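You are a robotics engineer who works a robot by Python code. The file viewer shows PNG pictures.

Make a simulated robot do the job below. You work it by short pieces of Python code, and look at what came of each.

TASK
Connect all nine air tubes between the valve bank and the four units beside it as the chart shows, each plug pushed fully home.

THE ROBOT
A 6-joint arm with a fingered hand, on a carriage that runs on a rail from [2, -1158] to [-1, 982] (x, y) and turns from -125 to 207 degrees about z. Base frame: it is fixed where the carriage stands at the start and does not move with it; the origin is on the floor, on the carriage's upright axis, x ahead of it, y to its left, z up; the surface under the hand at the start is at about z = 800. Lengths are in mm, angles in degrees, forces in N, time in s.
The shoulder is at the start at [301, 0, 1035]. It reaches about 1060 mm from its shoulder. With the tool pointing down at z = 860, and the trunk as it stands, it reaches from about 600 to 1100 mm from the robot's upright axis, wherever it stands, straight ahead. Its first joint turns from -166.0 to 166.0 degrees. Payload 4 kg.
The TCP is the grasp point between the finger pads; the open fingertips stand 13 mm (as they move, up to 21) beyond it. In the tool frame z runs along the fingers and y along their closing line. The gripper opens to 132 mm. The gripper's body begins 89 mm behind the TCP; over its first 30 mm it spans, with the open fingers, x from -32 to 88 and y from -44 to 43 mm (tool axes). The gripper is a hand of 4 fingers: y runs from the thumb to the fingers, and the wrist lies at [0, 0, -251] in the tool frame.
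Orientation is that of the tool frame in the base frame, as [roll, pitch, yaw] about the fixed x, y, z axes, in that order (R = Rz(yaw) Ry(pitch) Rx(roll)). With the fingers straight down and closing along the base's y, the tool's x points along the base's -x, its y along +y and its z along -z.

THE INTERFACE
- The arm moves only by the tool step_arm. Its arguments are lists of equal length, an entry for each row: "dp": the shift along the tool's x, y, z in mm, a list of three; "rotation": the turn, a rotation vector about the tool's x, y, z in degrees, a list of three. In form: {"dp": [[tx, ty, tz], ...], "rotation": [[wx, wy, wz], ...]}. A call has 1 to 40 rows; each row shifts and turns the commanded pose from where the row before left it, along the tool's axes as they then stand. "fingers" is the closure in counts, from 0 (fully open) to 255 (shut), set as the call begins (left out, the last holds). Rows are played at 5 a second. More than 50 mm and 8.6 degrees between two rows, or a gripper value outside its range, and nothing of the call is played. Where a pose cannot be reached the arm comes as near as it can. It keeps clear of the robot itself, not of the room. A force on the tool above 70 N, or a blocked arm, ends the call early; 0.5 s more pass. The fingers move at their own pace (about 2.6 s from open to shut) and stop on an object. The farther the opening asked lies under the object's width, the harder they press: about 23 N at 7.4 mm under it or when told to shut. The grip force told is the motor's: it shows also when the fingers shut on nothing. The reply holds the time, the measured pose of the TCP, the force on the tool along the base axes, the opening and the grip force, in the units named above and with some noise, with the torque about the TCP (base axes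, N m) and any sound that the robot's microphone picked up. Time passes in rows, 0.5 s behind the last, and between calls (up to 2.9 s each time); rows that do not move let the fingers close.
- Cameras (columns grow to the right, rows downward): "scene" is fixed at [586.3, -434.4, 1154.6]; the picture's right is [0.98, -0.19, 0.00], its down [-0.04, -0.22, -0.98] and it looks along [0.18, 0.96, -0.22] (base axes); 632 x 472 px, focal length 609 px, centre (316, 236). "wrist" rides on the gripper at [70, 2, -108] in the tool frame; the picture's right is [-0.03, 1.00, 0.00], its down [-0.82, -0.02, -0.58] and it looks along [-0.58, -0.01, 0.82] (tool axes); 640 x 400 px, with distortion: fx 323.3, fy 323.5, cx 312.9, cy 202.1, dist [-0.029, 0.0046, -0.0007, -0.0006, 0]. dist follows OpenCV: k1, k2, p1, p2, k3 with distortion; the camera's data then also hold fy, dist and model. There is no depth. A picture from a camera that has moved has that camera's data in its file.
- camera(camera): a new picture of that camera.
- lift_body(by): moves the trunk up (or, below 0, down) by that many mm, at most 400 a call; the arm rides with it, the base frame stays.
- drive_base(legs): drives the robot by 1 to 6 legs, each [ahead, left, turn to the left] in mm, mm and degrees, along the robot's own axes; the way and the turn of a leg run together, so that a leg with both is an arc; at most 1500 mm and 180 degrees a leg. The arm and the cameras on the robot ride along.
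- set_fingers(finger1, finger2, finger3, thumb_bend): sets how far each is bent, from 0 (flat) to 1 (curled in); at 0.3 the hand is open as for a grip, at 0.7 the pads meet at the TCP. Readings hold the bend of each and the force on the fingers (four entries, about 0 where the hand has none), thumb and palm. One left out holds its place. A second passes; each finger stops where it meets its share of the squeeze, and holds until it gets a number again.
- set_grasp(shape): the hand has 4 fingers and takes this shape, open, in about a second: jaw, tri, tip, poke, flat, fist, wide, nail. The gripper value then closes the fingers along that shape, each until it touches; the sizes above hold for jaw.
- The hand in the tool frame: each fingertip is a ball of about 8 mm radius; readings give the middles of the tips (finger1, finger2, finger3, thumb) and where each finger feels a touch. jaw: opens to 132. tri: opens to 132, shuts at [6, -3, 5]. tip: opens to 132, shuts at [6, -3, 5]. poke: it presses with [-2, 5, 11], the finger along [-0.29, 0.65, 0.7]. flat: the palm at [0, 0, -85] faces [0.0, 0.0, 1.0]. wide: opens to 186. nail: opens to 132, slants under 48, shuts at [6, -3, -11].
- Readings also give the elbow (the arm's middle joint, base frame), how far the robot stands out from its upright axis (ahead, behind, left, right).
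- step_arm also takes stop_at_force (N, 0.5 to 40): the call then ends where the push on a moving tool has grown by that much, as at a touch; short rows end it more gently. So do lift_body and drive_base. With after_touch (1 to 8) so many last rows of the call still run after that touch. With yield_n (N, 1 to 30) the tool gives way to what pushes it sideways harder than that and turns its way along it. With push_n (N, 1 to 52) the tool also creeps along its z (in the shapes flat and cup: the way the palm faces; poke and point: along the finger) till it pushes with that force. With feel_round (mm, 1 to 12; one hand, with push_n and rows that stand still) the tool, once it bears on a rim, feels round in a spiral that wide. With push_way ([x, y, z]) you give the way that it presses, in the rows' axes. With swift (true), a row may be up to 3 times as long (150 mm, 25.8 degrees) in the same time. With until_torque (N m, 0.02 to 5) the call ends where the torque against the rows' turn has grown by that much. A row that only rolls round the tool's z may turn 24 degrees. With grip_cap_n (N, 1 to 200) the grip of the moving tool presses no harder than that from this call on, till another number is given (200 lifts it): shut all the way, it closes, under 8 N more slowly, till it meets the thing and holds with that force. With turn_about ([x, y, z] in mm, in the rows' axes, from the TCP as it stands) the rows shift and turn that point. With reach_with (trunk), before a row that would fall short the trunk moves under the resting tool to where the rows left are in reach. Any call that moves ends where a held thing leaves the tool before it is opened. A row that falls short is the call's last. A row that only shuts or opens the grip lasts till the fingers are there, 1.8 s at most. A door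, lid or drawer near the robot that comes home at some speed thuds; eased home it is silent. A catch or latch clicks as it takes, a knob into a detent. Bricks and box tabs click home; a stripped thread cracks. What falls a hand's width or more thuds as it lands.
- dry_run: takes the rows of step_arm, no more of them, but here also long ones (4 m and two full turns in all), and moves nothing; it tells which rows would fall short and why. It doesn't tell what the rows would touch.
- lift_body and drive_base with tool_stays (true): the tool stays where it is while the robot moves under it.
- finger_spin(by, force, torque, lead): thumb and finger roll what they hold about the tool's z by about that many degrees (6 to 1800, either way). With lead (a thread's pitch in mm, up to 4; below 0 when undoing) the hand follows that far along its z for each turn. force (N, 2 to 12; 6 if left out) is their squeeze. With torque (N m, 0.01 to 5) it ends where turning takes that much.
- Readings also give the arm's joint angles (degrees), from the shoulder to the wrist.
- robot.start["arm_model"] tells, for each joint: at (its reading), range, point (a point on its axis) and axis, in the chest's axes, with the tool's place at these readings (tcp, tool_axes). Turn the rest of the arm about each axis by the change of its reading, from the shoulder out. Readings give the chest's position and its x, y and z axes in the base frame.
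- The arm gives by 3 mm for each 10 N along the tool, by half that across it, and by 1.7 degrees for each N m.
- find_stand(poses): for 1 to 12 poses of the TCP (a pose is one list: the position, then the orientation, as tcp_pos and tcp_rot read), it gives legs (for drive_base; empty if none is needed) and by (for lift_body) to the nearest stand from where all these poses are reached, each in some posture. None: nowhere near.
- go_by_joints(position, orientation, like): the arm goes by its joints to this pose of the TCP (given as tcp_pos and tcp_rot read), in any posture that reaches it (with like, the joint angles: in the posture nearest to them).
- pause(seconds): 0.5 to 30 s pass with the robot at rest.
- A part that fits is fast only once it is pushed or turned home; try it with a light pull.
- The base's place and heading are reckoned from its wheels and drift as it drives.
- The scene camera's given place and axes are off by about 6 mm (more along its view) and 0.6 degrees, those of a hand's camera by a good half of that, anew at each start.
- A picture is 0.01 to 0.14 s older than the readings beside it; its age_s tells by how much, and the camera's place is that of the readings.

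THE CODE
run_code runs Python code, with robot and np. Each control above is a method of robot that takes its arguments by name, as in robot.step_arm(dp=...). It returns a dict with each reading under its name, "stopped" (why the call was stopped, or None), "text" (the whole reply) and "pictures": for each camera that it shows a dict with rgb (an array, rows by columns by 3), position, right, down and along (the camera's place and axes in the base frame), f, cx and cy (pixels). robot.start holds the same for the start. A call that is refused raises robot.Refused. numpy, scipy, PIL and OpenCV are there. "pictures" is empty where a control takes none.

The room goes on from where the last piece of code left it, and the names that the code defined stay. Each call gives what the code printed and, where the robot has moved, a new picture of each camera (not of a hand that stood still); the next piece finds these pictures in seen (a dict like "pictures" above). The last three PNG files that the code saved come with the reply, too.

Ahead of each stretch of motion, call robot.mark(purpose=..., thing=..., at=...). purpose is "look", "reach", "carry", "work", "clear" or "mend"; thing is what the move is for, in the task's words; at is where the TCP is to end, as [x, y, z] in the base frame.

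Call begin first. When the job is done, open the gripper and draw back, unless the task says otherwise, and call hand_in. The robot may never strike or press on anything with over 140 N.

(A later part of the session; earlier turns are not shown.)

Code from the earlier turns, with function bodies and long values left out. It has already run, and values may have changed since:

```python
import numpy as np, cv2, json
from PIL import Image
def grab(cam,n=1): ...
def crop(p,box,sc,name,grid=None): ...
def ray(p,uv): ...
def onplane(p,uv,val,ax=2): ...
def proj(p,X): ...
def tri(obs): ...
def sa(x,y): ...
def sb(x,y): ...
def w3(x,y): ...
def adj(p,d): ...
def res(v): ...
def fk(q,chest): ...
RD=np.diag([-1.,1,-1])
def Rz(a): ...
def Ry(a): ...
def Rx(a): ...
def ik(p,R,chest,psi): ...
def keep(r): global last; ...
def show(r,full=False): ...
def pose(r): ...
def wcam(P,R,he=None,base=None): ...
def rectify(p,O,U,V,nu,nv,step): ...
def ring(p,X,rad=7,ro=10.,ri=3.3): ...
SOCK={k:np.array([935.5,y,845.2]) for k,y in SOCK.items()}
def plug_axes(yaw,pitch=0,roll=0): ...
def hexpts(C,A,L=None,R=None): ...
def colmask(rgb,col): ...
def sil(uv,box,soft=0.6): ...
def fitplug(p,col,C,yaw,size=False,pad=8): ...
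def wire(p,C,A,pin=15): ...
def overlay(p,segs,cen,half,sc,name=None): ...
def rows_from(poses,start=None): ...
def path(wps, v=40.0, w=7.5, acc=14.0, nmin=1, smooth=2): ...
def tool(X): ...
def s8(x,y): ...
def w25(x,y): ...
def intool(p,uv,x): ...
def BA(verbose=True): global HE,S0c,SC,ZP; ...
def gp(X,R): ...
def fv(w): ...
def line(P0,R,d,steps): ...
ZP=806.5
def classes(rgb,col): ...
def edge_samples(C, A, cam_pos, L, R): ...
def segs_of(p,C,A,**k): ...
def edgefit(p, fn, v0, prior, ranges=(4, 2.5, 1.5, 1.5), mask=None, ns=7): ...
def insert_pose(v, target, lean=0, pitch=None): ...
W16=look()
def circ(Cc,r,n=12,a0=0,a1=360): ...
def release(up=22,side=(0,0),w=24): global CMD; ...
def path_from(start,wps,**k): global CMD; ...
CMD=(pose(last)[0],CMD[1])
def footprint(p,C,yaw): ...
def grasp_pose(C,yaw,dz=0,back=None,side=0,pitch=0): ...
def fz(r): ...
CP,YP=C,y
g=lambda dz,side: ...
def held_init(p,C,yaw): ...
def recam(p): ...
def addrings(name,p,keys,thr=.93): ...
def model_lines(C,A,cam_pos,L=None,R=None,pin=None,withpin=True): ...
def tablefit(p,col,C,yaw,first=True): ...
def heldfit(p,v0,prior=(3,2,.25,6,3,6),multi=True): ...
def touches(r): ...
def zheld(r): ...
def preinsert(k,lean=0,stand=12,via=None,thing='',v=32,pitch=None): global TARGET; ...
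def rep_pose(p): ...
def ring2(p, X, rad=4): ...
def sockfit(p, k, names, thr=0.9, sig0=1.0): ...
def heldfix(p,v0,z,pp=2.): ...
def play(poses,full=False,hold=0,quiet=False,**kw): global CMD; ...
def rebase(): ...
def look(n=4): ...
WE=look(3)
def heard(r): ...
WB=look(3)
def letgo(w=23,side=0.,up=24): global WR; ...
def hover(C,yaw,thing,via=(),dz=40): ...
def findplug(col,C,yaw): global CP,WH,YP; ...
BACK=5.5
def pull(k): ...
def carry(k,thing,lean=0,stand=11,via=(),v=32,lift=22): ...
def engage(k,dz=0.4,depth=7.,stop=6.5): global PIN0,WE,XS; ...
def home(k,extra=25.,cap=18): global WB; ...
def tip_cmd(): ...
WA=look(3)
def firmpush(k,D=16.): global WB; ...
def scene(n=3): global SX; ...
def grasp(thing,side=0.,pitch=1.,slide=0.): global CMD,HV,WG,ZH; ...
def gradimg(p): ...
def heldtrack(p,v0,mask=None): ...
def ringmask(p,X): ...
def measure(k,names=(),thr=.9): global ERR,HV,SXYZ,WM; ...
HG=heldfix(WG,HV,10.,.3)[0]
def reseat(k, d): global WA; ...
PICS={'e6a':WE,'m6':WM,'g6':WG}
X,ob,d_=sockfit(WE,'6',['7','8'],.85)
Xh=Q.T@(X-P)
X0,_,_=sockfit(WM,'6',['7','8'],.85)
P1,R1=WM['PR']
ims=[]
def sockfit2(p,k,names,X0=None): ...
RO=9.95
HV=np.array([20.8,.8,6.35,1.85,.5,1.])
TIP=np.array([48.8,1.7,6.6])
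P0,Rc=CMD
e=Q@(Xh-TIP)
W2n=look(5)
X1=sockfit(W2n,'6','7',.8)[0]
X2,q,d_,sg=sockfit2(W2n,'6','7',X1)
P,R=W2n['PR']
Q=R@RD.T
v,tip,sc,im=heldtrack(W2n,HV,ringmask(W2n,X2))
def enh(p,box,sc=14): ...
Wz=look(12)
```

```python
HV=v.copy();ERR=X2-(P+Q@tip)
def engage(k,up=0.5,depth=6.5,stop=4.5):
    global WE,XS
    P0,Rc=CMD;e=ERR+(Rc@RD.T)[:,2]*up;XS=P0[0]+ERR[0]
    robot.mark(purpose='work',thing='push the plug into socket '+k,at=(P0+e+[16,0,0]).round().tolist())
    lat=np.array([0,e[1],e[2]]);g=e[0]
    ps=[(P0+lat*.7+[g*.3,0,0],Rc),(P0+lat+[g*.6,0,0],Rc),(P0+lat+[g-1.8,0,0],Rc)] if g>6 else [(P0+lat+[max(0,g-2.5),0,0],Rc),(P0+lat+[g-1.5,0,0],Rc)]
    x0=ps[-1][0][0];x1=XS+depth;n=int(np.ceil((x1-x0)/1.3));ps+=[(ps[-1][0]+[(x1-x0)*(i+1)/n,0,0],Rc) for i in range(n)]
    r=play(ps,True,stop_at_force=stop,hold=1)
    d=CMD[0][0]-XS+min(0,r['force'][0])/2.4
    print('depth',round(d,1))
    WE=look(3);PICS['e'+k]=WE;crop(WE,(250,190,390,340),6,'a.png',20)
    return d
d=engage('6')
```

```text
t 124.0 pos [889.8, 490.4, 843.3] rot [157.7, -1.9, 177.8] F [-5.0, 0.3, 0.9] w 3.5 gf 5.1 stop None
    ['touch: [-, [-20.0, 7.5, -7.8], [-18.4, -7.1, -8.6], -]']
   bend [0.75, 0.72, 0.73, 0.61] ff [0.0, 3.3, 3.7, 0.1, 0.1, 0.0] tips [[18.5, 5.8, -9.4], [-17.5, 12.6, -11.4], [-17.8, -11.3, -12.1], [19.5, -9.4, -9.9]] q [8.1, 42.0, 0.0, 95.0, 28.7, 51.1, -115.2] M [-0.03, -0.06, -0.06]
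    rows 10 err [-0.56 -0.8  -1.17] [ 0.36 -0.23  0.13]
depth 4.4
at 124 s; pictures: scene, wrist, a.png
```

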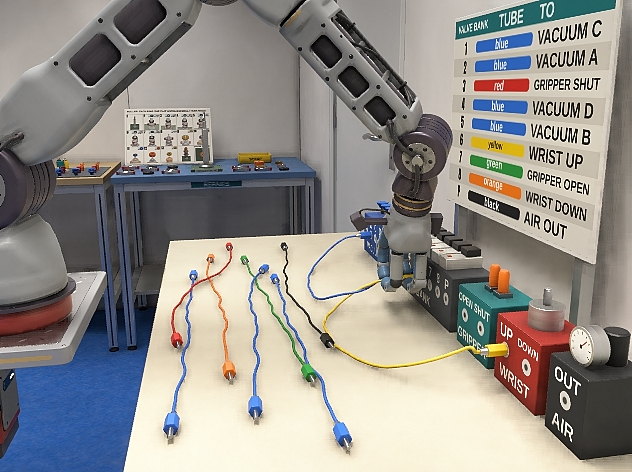

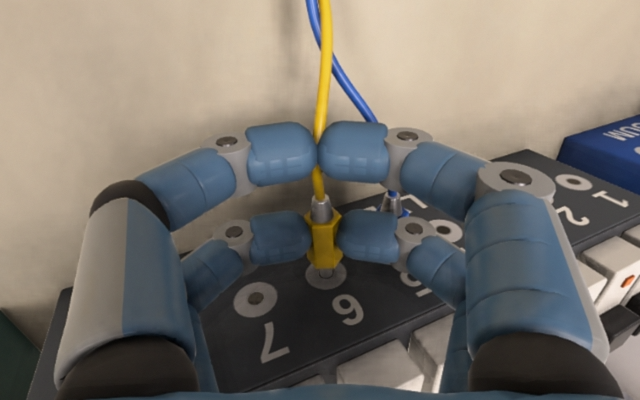

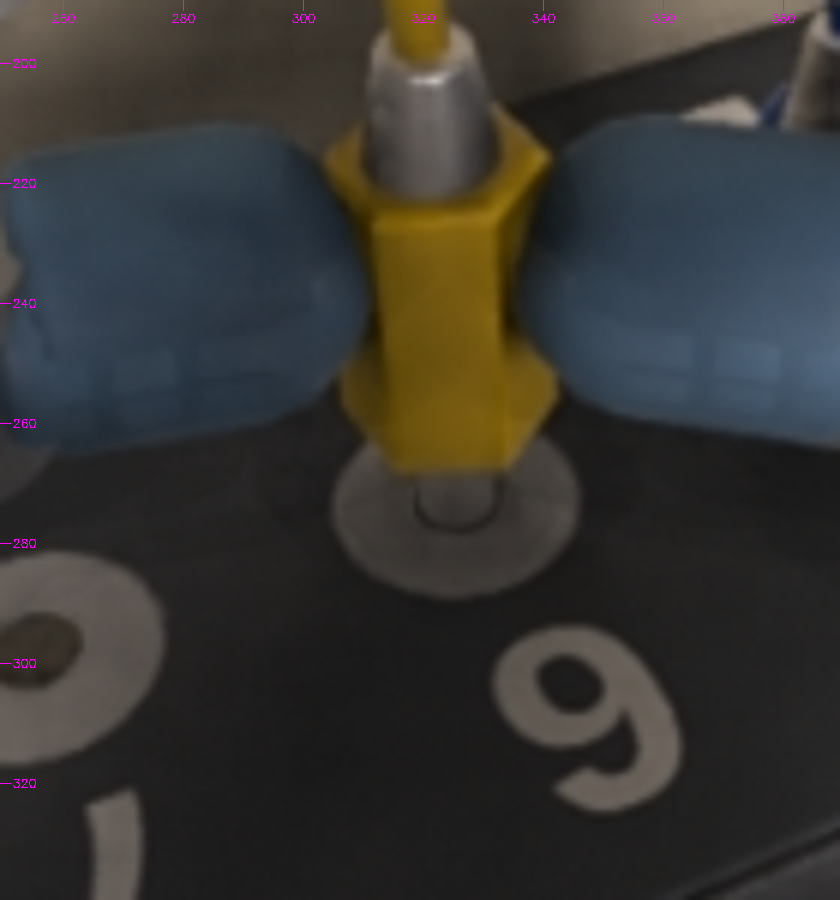

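```python
def reseat(k,bias=.5):
    global WA
    P0,Rc=CMD;Q=Rc@RD.T;up=Q[:,2];t=tip_cmd()-bias*up
    Gx=P0[0]+min(0,last['force'][0])/2.4+HV[0]-6
    lean=np.degrees(np.arctan2(-up[1],up[2]));Rn=Rx(lean)@RD
    G=np.array([Gx,t[1],t[2]])-.3*up
    robot.mark(purpose='work',thing='firm grip on the plug in socket '+k,at=gp(G,Rn)[0].round().tolist())
    r=play([(P0+[-1,0,0],Rc),gp(G,Rn)],fingers=fv(19.5))
    WA=look(2);PICS['a'+k]=WA;crop(WA,(250,190,390,340),6,'b.png',20)
P0,Rc=CMD
r=play([(P0+[1,0,0],Rc),(P0+[2,0,0],Rc)],True)
reseat('6')
```

```text
t 124.7 pos [891.7, 491.4, 843.9] rot [157.7, -1.9, 177.8] F [-3.6, 0.7, 0.2] w 3.5 gf 4.7 stop None
    ['touch: [-, [-20.3, 6.9, -6.9], [-18.5, -5.9, -6.9], -]']
   bend [0.75, 0.72, 0.73, 0.61] ff [0.1, 3.6, 3.8, 0.0, 0.0, 0.0] tips [[18.5, 5.8, -9.4], [-17.5, 12.6, -11.4], [-17.8, -11.3, -12.1], [19.5, -9.4, -9.9]] q [8.0, 42.2, 0.0, 94.4, 28.6, 51.4, -115.0] M [0.0, -0.02, 0.0]
    rows 2 err [-0.66  0.2  -0.57] [ 0.36 -0.23  0.13]
t 125.6 pos [886.1, 494.2, 837.4] rot [158.0, 0.0, 179.8] F [0.2, -0.3, 0.2] w 18.6 gf 0.0 stop None
    rows 2 err [-1.45  0.98 -0.09] [ 0.  -0.  -0.2]
at 126 s; pictures: scene, wrist, b.png
```

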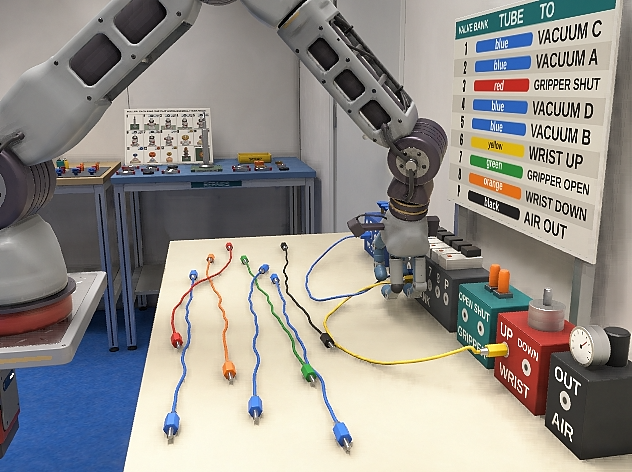

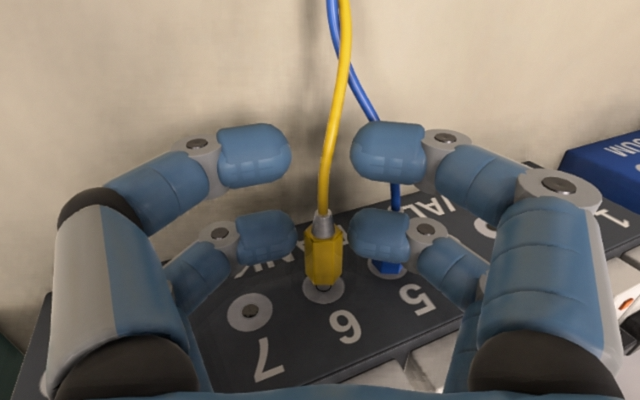

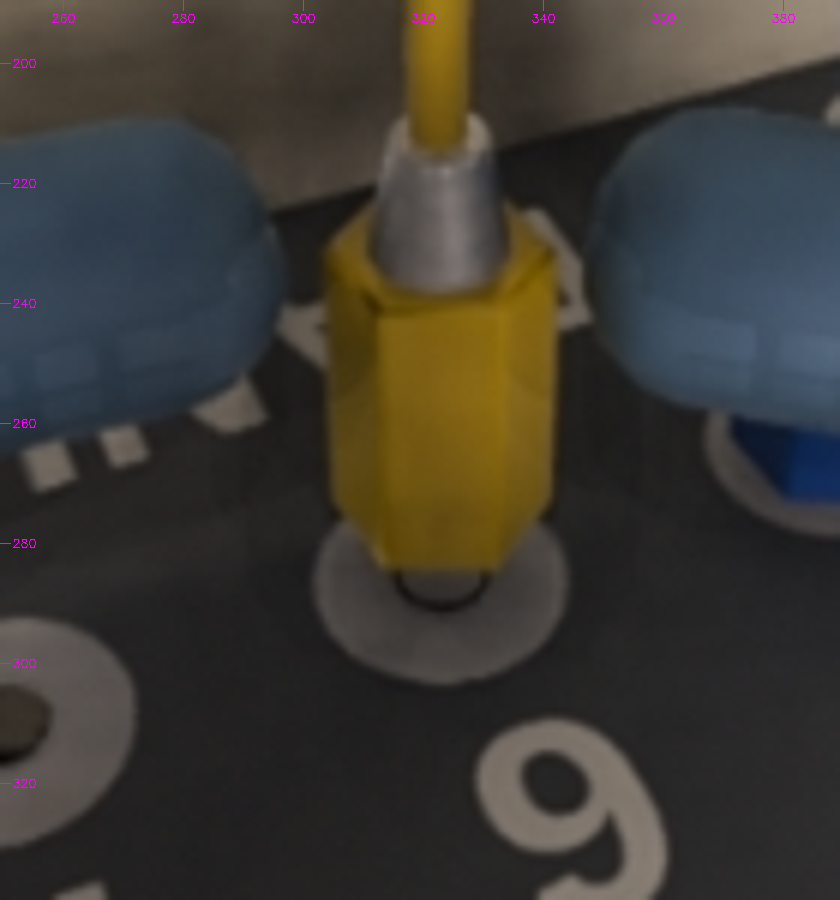

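```python
def firmpush(k,D=16.5,fwd=0.):
    global WB
    P0,Rc=CMD;P0=P0+[fwd,0,0]
    robot.mark(purpose='work',thing='push the plug home in socket '+k,at=(P0+[10,0,0]).round().tolist())
    r=play([(P0,Rc)],True,fingers=255,grip_cap_n=18)
    n=int(np.ceil(D/2.3))
    r=play(line(P0,Rc,[1,0,0],[D/n]*n),True,stop_at_force=26,hold=1)
    WB=look(3);PICS['h'+k]=WB;crop(WB,(250,190,390,340),6,'a.png',20)
    return bool(heard(r))
ok=firmpush('6',fwd=2)
if ok: print('pull',pull('6'))
```

```text
t 126.3 pos [890.4, 493.6, 836.5] rot [158.0, 0.0, 179.9] F [-1.4, -0.8, 0.3] w 10.1 gf 0.0 stop None
    ['touch: [-, [-19.7, 11.7, -10.1], [-17.7, -8.4, -10.1], -]']
   bend [0.73, 0.71, 0.71, 0.59] ff [0.0, 2.0, 1.4, 0.0, 0.0, 0.0] tips [[17.5, 11.3, -10.4], [-17.1, 14.9, -10.0], [-17.4, -13.7, -9.6], [18.8, -11.7, -10.7]] q [7.8, 42.1, 0.0, 96.0, 29.5, 48.9, -118.4] M [0.01, -0.01, -0.01]
    rows 1 err [ 1.22  0.14 -0.97] [ 0.  -0.  -0.1]
t 128.3 pos [902.1, 493.9, 835.1] rot [157.9, -0.1, 179.9] F [-16.7, 0.4, 1.2] w 1.1 gf 18.5 stop None
    ['touch: [-, [-18.7, 7.4, -14.2], [-17.6, -8.1, -11.9], -]', 'heard: snap']
   bend [0.75, 0.74, 0.73, 0.62] ff [0.0, 16.7, 14.6, 0.0, 0.0, 0.1] tips [[18.0, 5.8, -10.3], [-18.2, 11.7, -12.5], [-18.8, -13.4, -10.7], [19.2, -8.0, -11.0]] q [7.6, 43.5, 0.0, 93.4, 29.1, 50.0, -117.6] M [0.03, -0.2, -0.08]
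    rows 9 err [-3.58  0.44 -2.37] [ 0.1  0.1 -0.1]
t 129.2 pos [899.1, 493.4, 835.8] rot [158.1, 0.0, 179.9] F [6.4, 1.0, -0.1] w 1.0 gf 18.1 stop None
    ['mean force: [4.68, 0.96, 0.18]', 'touch: [-, [-17.6, 6.7, -14.3], [-18.7, -7.8, -11.5], -]']
    rows 4 err [ 2.92 -0.06 -1.67] [-0.1  0.  -0.1]
pull 6.4
at 129 s; pictures: scene, wrist, a.png
```

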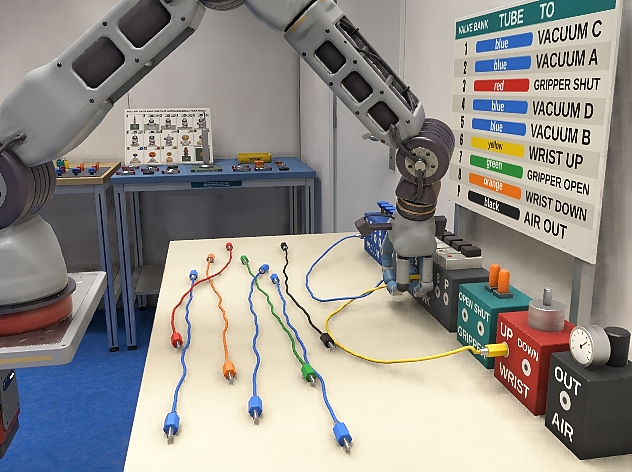

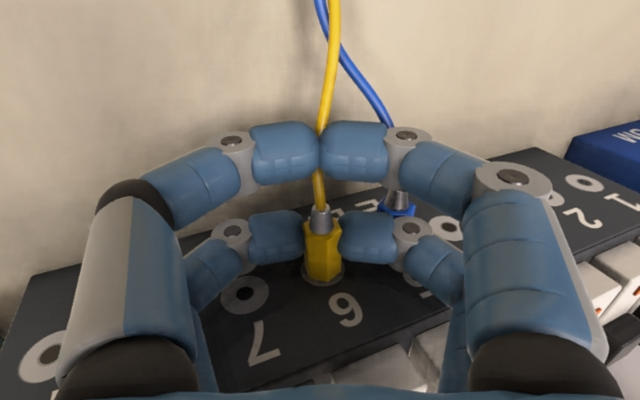

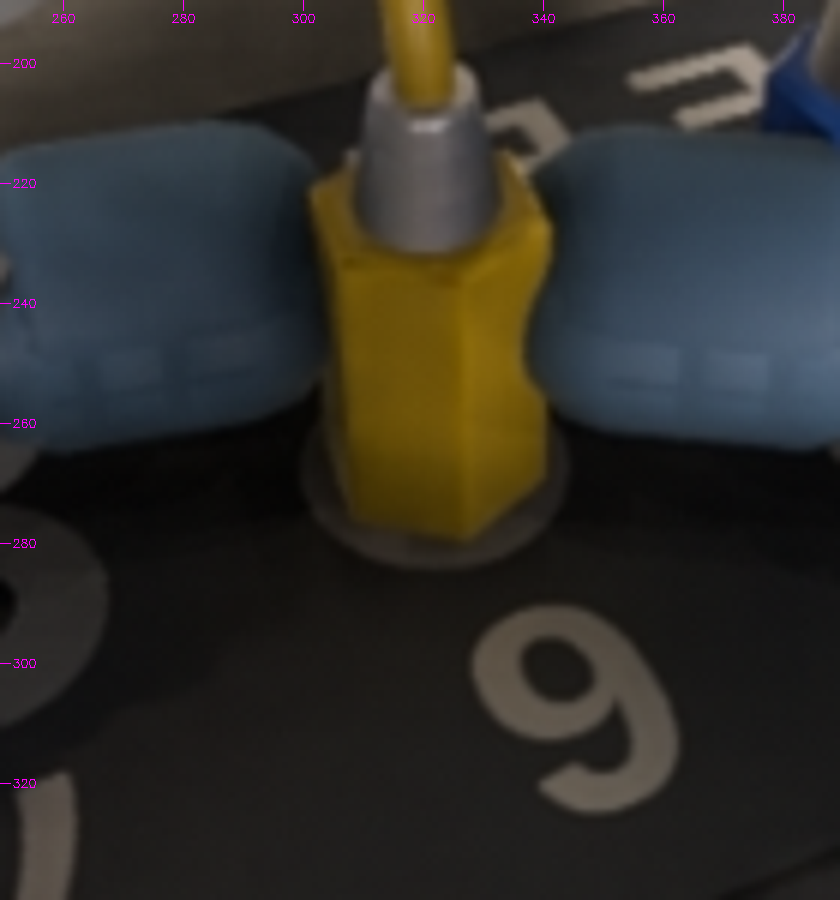

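```python
a=letgo();Image.fromarray(a).save('a.png')
Sx=scene();C,y,_=fitplug(Sx,'black',onplane(Sx,(328,340),ZP),-78,pad=4);print(C,y)
def top(p,name='c.png',x=(490,950),y=(0,1040),sc=1.5,z=802):
    # plan view: x to the right, y upward
    im=rectify(p,np.array([(x[0]+x[1])/2,(y[0]+y[1])/2,z]),[1,0,0],[0,-1,0],int((x[1]-x[0])*sc),int((y[1]-y[0])*sc),1/sc).copy()
    for X in range(500,1000,50):
        u=int((X-x[0])*sc);cv2.line(im,(u,0),(u,8),(255,0,255),1);cv2.putText(im,str(X),(u-14,20),0,.4,(255,0,255),1)
    for Y in range(0,1050,50):
        v_=int((y[1]-Y)*sc);cv2.line(im,(0,v_),(8,v_),(255,0,255),1);cv2.putText(im,str(Y),(10,v_+4),0,.4,(255,0,255),1)
    if name: Image.fromarray(im).save(name)
    return im
top(Sx)
hover(C,-80,'near plug of the black tube',via=[(np.array([835,450,885.]),Rz(-25)@Rx(8)@RD),(np.array([C[0]+10,C[1]+35,872.]),Rz(-72)@RD)],dz=44)
Image.fromarray(findplug('black',C,-80)).save('b.png')
```

```text
t 130.5 pos [891.0, 484.7, 859.0] rot [158.0, 0.0, 179.8] F [-0.6, 0.0, -0.1] w 23.4 gf 0.0 stop None
    rows 4 err [ 1.82  0.23 -0.72] [ 0.  -0.  -0.2]
[745.43 359.88 806.4 ] -82.51414701083046
t 133.8 pos [743.2, 384.8, 839.7] rot [179.6, -0.3, 100.3] F [-0.7, 0.2, 1.2] w 23.4 gf 0.1 stop None
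    rows 14 err [ 2.01  1.7  -1.3 ] [ 0.37 -0.34  0.3 ]
plug [746.29 362.71 806.4 ] -84.7 q 80
at 134 s; pictures: scene, wrist, a.png, c.png, b.png
```

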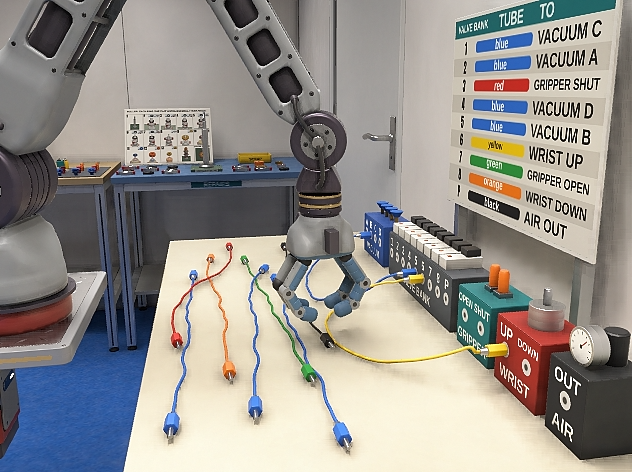

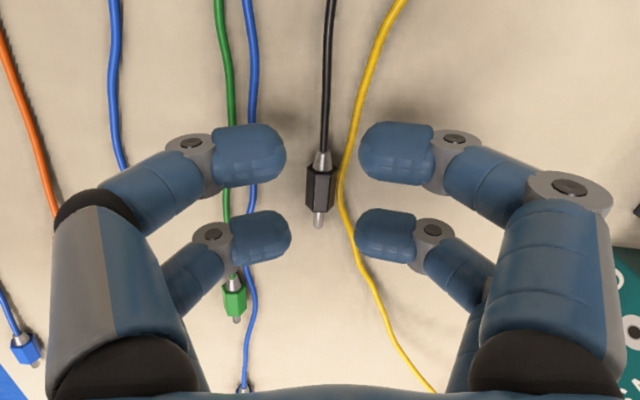

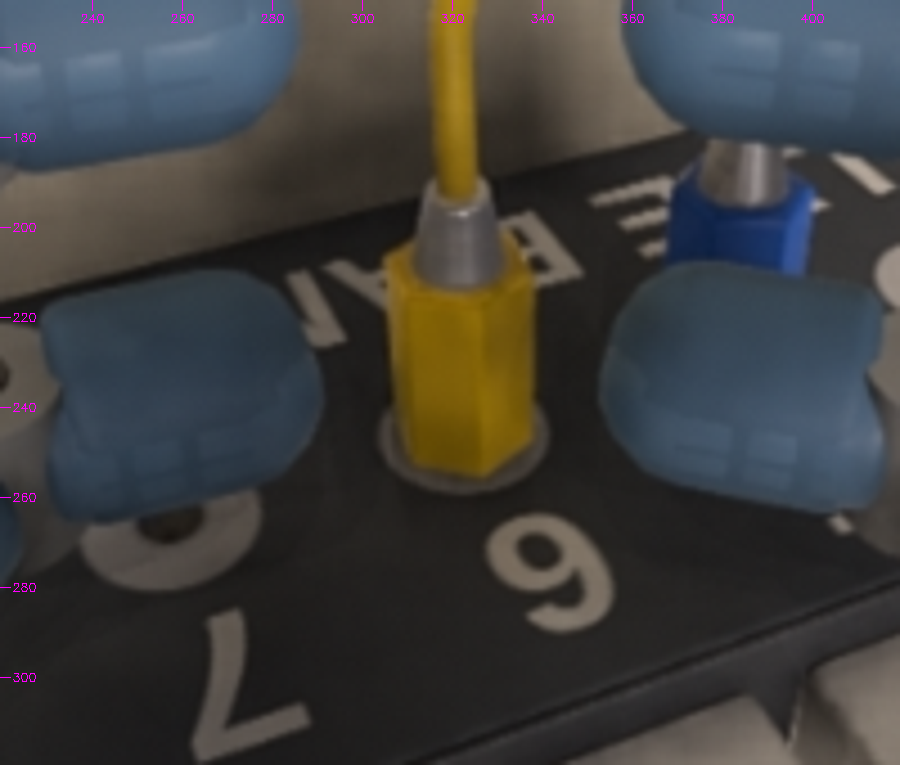

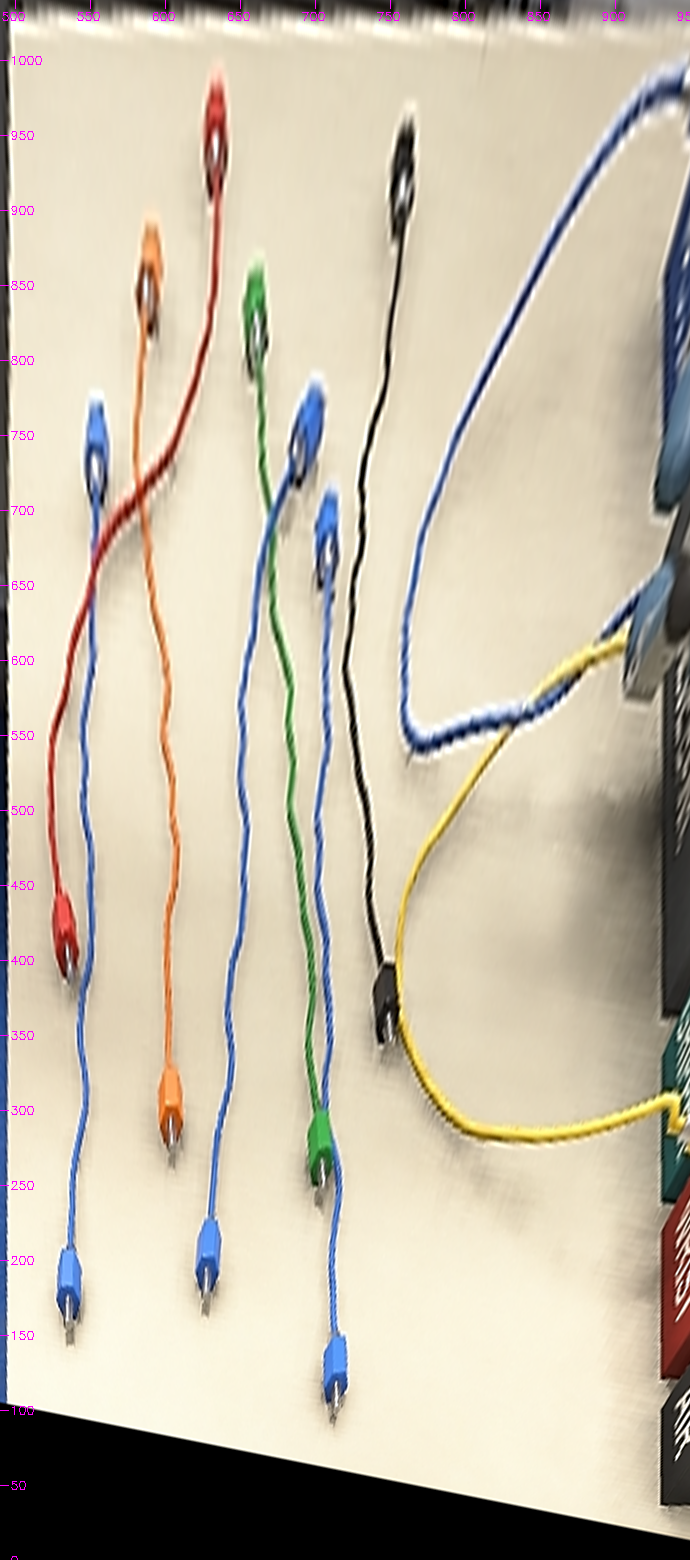

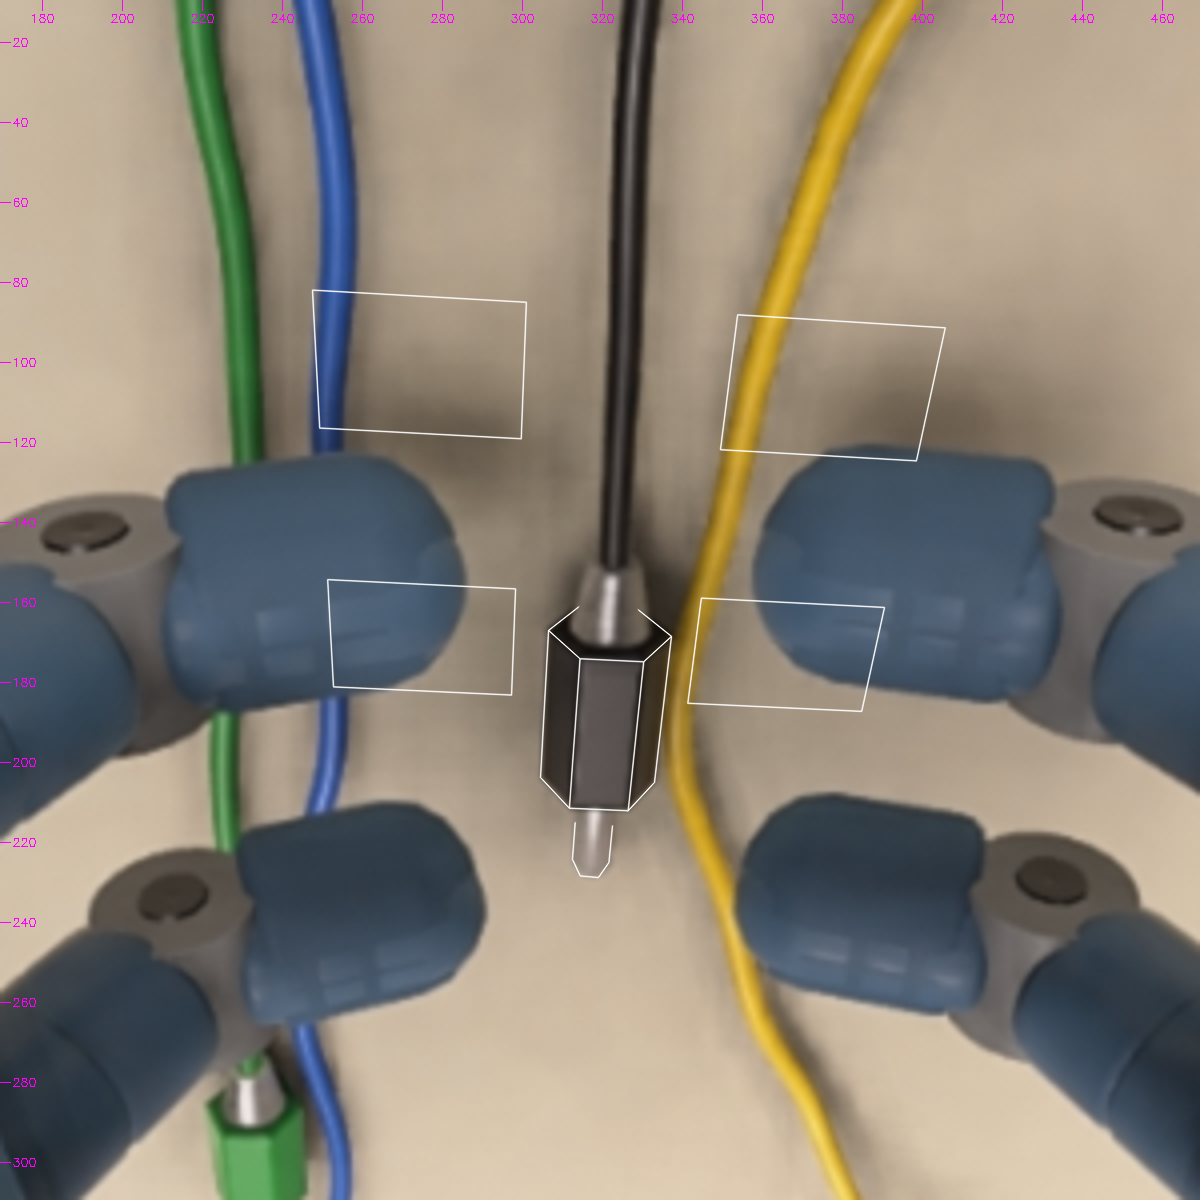

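```python
a_=plug_axes(YP)[:,0]
g=lambda s_,dz,side=0:grasp_pose(CP+a_*s_,YP,dz=dz,back=20,pitch=4,side=side)
robot.mark(purpose='work',thing='slide the black plug clear of the yellow tube',at=g(73,4.5)[0].round().tolist())
r=play(path([g(-4,12),g(-2,4.6)],v=16,acc=9,smooth=.5)+[g(s_,4.5,-s_*.03) for s_ in(4,14,28,43,57,68,73)],True,fingers=fv(8.5),grip_cap_n=18)
a=overlay(look(2),[],(320,200),150,3)
CP2=CP+a_*71
r=play(path([g(70,12,-2),grasp_pose(CP2,YP,dz=26,side=-2,pitch=4)],v=14,acc=9,smooth=.5),fingers=fv(23))
Image.fromarray(a).save('a.png')
Image.fromarray(findplug('black',CP2,YP)).save('b.png')
```

```text
t 136.4 pos [747.6, 327.0, 800.3] rot [180.0, -4.1, 95.5] F [-0.2, 0.6, 2.0] w 8.9 gf 0.0 stop None
    ['touch: [-, -, [-21.7, -6.2, -7.2], -]']
   bend [0.72, 0.72, 0.72, 0.58] ff [0.0, 0.3, 0.4, 0.0, 0.0, 0.0] tips [[18.4, 13.6, -10.6], [-18.6, 13.1, -10.9], [-18.2, -12.3, -10.8], [19.3, -12.2, -10.3]] q [20.7, 33.7, 0.0, 118.4, 7.4, 29.9, -32.4] M [-0.05, -0.02, 0.03]
    rows 11 err [ 0.45 -1.45 -2.49] [0.1  0.01 0.15]
t 137.6 pos [749.1, 315.4, 823.0] rot [180.0, -4.1, 95.4] F [0.3, 0.3, 0.4] w 23.1 gf 0.0 stop None
    rows 4 err [ 0.6  -0.62 -1.29] [0.1  0.01 0.05]
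plug [748.29 294.07 806.4 ] -90.8 q 79
at 138 s; pictures: scene, wrist, a.png, b.png
```

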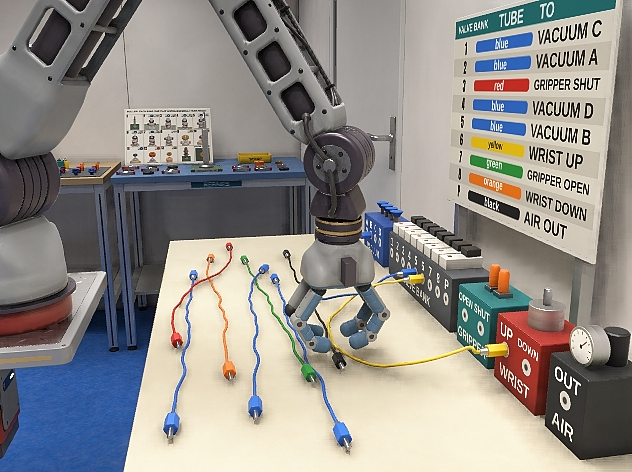

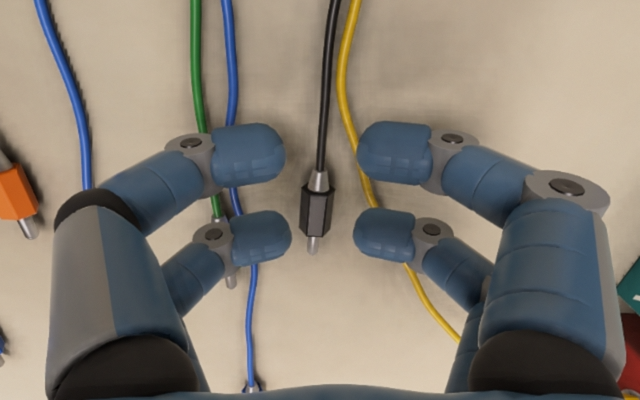

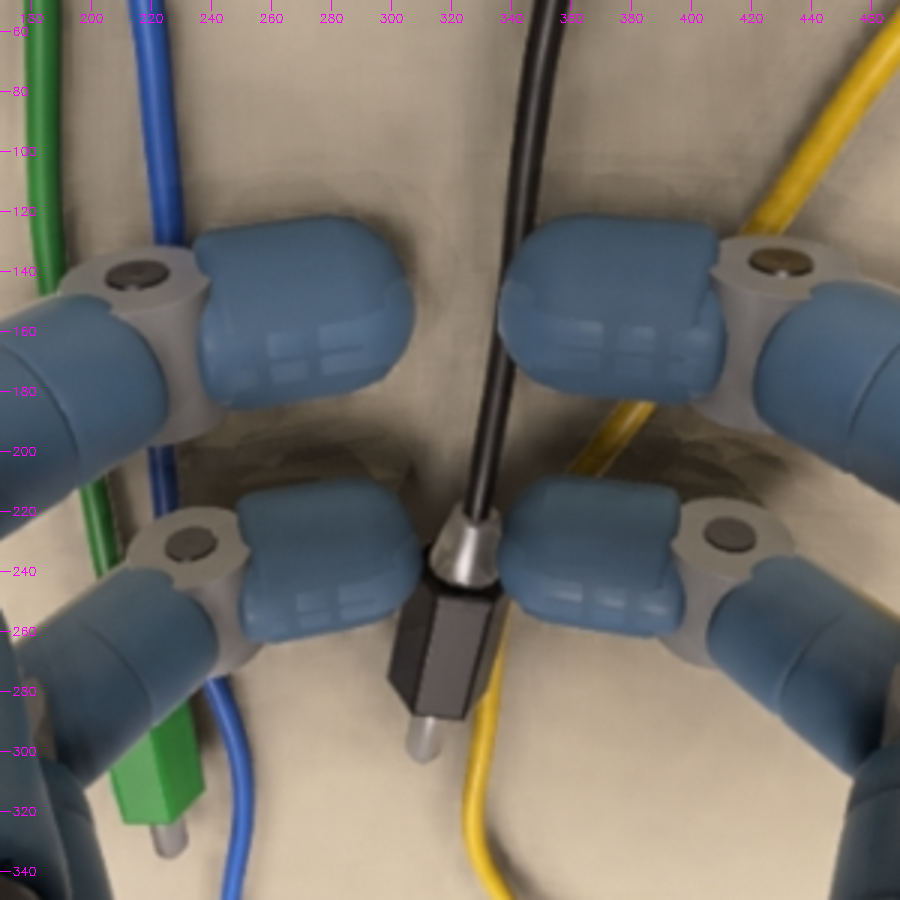

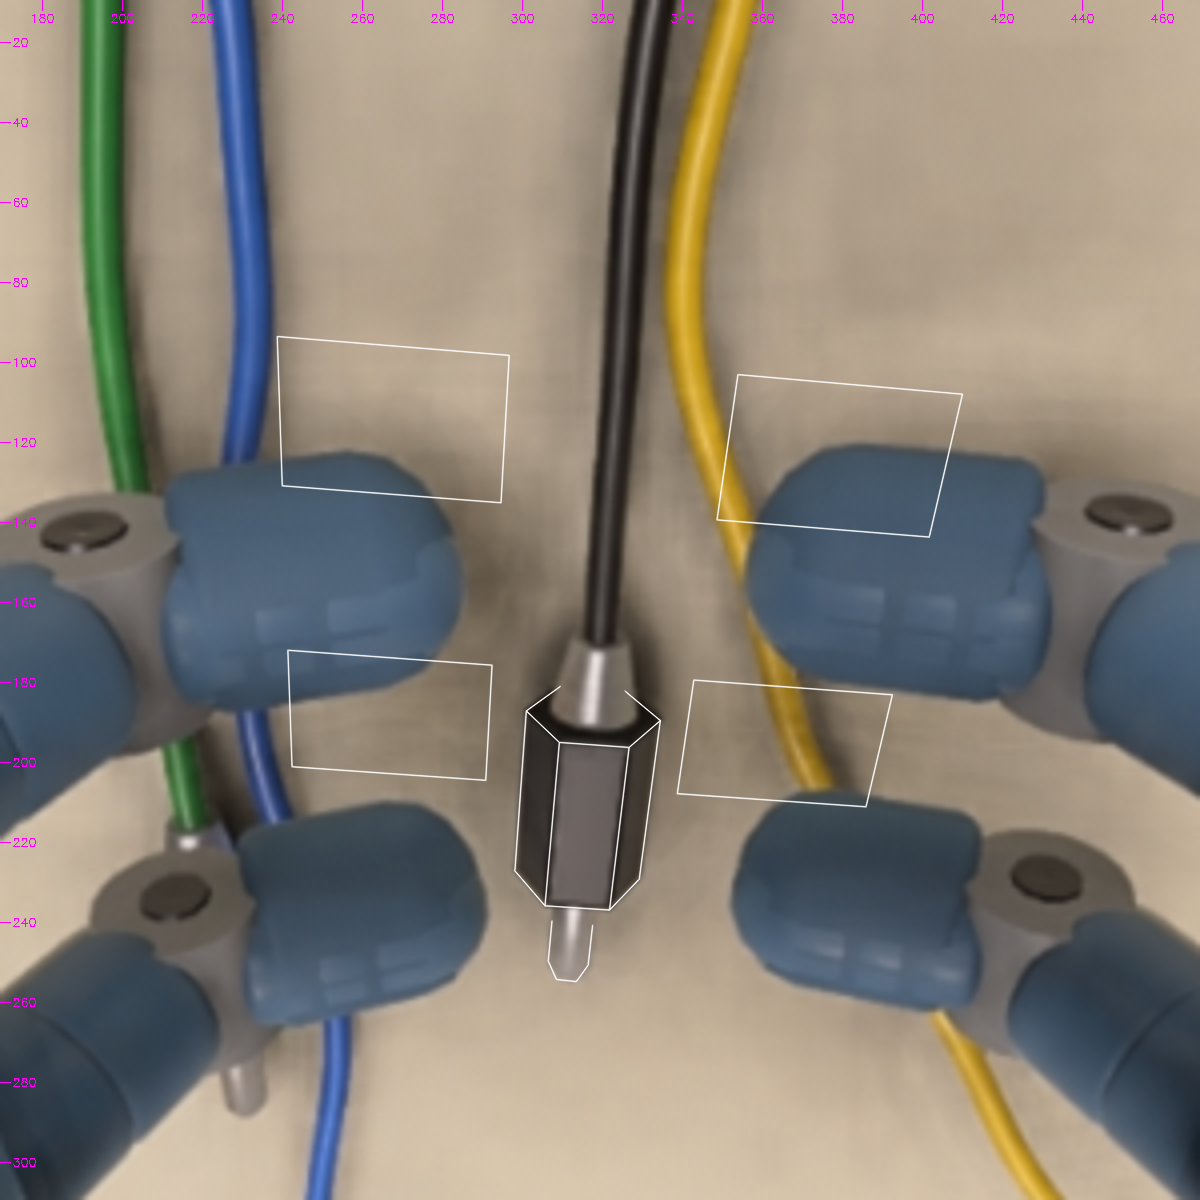

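```python
RO=9.78
def grasp(thing,side=0.,pitch=1.,slide=0.):
    global HV,WG,HG,CMD
    g=lambda dz,s_:grasp_pose(CP,YP,dz=dz,side=s_,pitch=pitch)
    robot.mark(purpose='reach',thing=thing,at=g(0,side+slide)[0].round().tolist())
    r=play(path([g(13,side)],v=18,acc=10)+[g(6,side),g(2,side+slide*.6),g(-.7,side+slide)],hold=2)
    t=touches(r)
    if not(1.8<r['force'][2]<7.5 and t[1] and t[2]): r=play([CMD]*2,push_n=max(3.5,min(6,r['force'][2]+2)))
    r=play([CMD]*6,True,push_n=3,grip_cap_n=5,fingers=255)
    CMD=g(-.5,side+slide)
    WG=look(3);z0,y0=zheld(r)
    HV,tip,sc,im=heldfix(WG,[18+BACK-1,y0,10,0,pitch,0],10.,pp=.3);HG=HV.copy();print('held',HV,round(sc),'touch',z0,y0)
    Image.fromarray(im).save('b.png')
    ff=r['finger forces'];return min(ff[1],ff[2])>1.8
def measure(k,names=(),thr=.9):
    global HV,WM,ERR
    WM=look(6);PICS['m'+k]=WM;P,R=WM['PR'];z0,y0=zheld(last)
    X1,ob,d=sockfit(WM,k,names,thr);nb=[n for n,c in ob if n!=k]
    X,q,d2,sg=sockfit2(WM,k,nb,X1)
    if nb: X=.5*(X+X1)
    HV,tip,sc,im=heldtrack(WM,HG,ringmask(WM,X));Q=R@RD.T
    tw=P+Q@tip;ax=Q@plug_axes(*HV[3:])[:,0]
    print('held',HV,'q',round(sc),'touch z',round(z0,1),'| tip',tw,'axis yaw/pitch',np.degrees(ax[1:]).round(1),'| socket',X,ob,'d',d,d2)
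    ERR=X-tw;print('to go',ERR)
    Image.fromarray(np.hstack([im,overlay(WM,sg,(320,250),120,3)])).save('a.png')
ok=grasp('near plug of the black tube',side=-2,pitch=6)
if ok:
    P0,Rc=CMD;robot.mark(purpose='carry',thing='near plug of the black tube to AIR OUT',at=(P0+[0,-6,28]).round().tolist())
    r=play([(P0+[0,0,7],Rc),(P0+[0,-1,17],Rc),(P0+[0,-6,28],Rc)],True)
```

```text
t 139.4 pos [747.1, 318.1, 799.4] rot [179.8, -6.1, 89.0] F [-0.9, 0.7, 5.3] w 23.6 gf 0.2 stop None
    ['mean force: [0.4, 0.41, 5.01]', 'touch: [-, -, [-22.2, -13.5, -2.9], -]']
    rows 7 err [ 0.6  -0.62  1.15] [ 0.1  -0.2  -0.19]
t 140.0 pos [747.2, 318.1, 799.4] rot [179.8, -6.1, 89.0] F [0.2, 0.3, 5.8] w 23.6 gf 0.0 stop None
    ['mean force: [-0.58, 0.35, 5.7]', 'touch: [-, -, [-22.7, -14.4, -2.9], -]']
    rows 2 err [ 0.7  -0.62  1.15] [ 0.1  -0.2  -0.19]
t 142.6 pos [747.1, 317.9, 799.7] rot [-180.0, -6.3, 89.2] F [0.9, -0.1, 1.6] w 3.2 gf 4.7 stop None
    ['mean force: [0.79, -0.46, 2.78]', 'touch: [-, [-18.7, 8.4, -9.2], [-18.7, -6.8, -10.4], -]']
   bend [0.75, 0.71, 0.73, 0.61] ff [0.1, 3.0, 3.4, 0.0, 0.0, 0.1] tips [[18.1, 6.4, -10.2], [-18.4, 15.5, -11.7], [-18.1, -12.6, -12.4], [18.9, -8.1, -10.4]] q [23.0, 34.3, 0.0, 117.6, 11.6, 30.8, -32.1] M [-0.03, -0.05, 0.02]
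    rows 6 err [ 0.6  -0.82  0.3 ] [ 0.3  -0.    0.03]
held [21.72  1.63 10.42  3.52  6.6  -7.29] 75 touch 9.8 0.8000000000000003
t 143.6 pos [745.9, 312.2, 825.7] rot [179.9, -6.4, 89.1] F [-0.4, -0.7, -0.5] w 2.5 gf 4.9 stop None
    ['touch: [-, [-19.4, 8.7, -10.6], [-17.8, -7.0, -10.1], -]']
   bend [0.75, 0.72, 0.73, 0.61] ff [0.0, 2.8, 3.0, 0.0, 0.0, 0.0] tips [[18.1, 6.4, -10.2], [-18.2, 13.8, -12.3], [-18.1, -11.9, -11.3], [18.9, -8.1, -10.4]] q [23.7, 31.5, 0.0, 117.1, 10.6, 34.3, -31.5] M [0.05, 0.03, -0.02]
    rows 3 err [-0.6  -0.52 -0.75] [ 0.4  -0.11 -0.08]
at 144 s; pictures: scene, wrist, b.png
```

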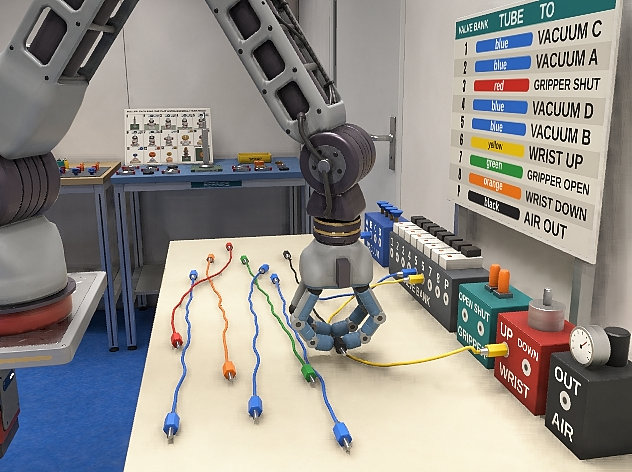

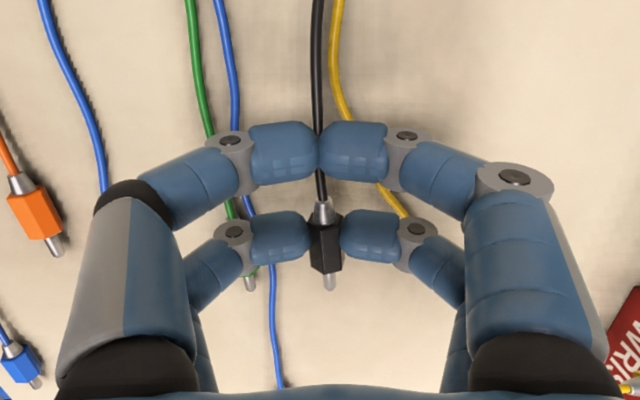

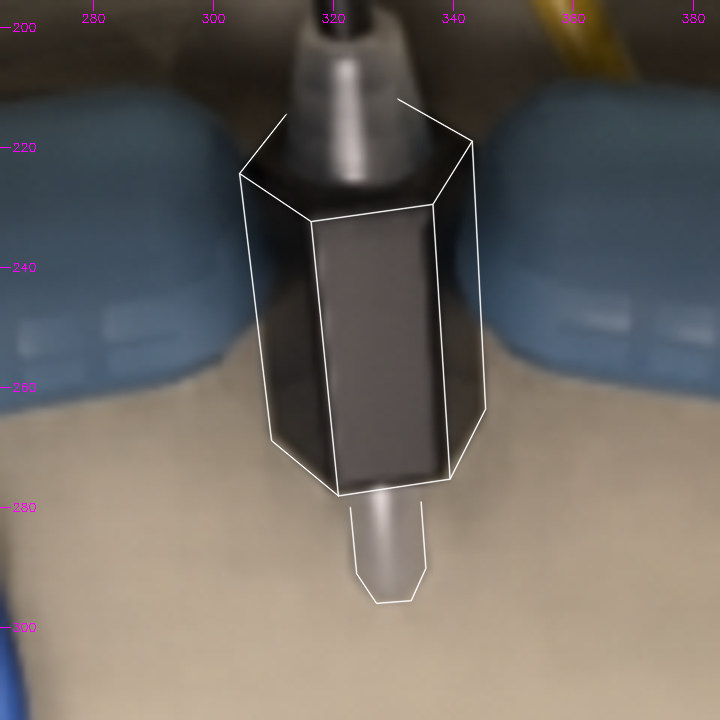

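```python
import inspect
W=look(6)
res=[]
for roll in (-45,-30,-15,0,15,30,45):
    v0=HG.copy();v0[5]=roll
    v,tip,sc,im=heldtrack(W,v0)
    print(roll,v,tip,round(sc));res.append((sc,v,im))
res.sort(key=lambda t:-t[0])
Image.fromarray(np.hstack([res[0][2],np.array(Image.fromarray(enh(W['rgb'])[200:320,265:385] if False else res[-1][2]))])).save('a.png')
crop(W,(250,190,390,340),6,'b.png',20)
S=scene();Image.fromarray(S['rgb']).resize((1264,944),Image.LANCZOS).save('c.png')
```

```text
-45 [ 21.72   2.     8.36   2.68   4.27 -72.58] [49.61  3.3  10.44] 81
-30 [ 21.72   1.9    8.31   2.8    4.31 -14.9 ] [49.61  3.27 10.41] 84
-15 [ 21.72   1.9    8.3    2.79   4.33 -14.94] [49.61  3.26 10.42] 83
0 [ 21.72   2.     8.35   2.66   4.23 -12.57] [49.61  3.3  10.42] 89
15 [ 21.72   2.     8.36   2.68   4.27 -12.58] [49.61  3.3  10.44] 81
30 [21.72  1.9   8.31  2.8   4.31 45.1 ] [49.61  3.27 10.41] 84
45 [21.72  1.9   8.3   2.79  4.33 45.06] [49.61  3.26 10.42] 83
at 144 s; pictures: a.png, b.png, c.png
```

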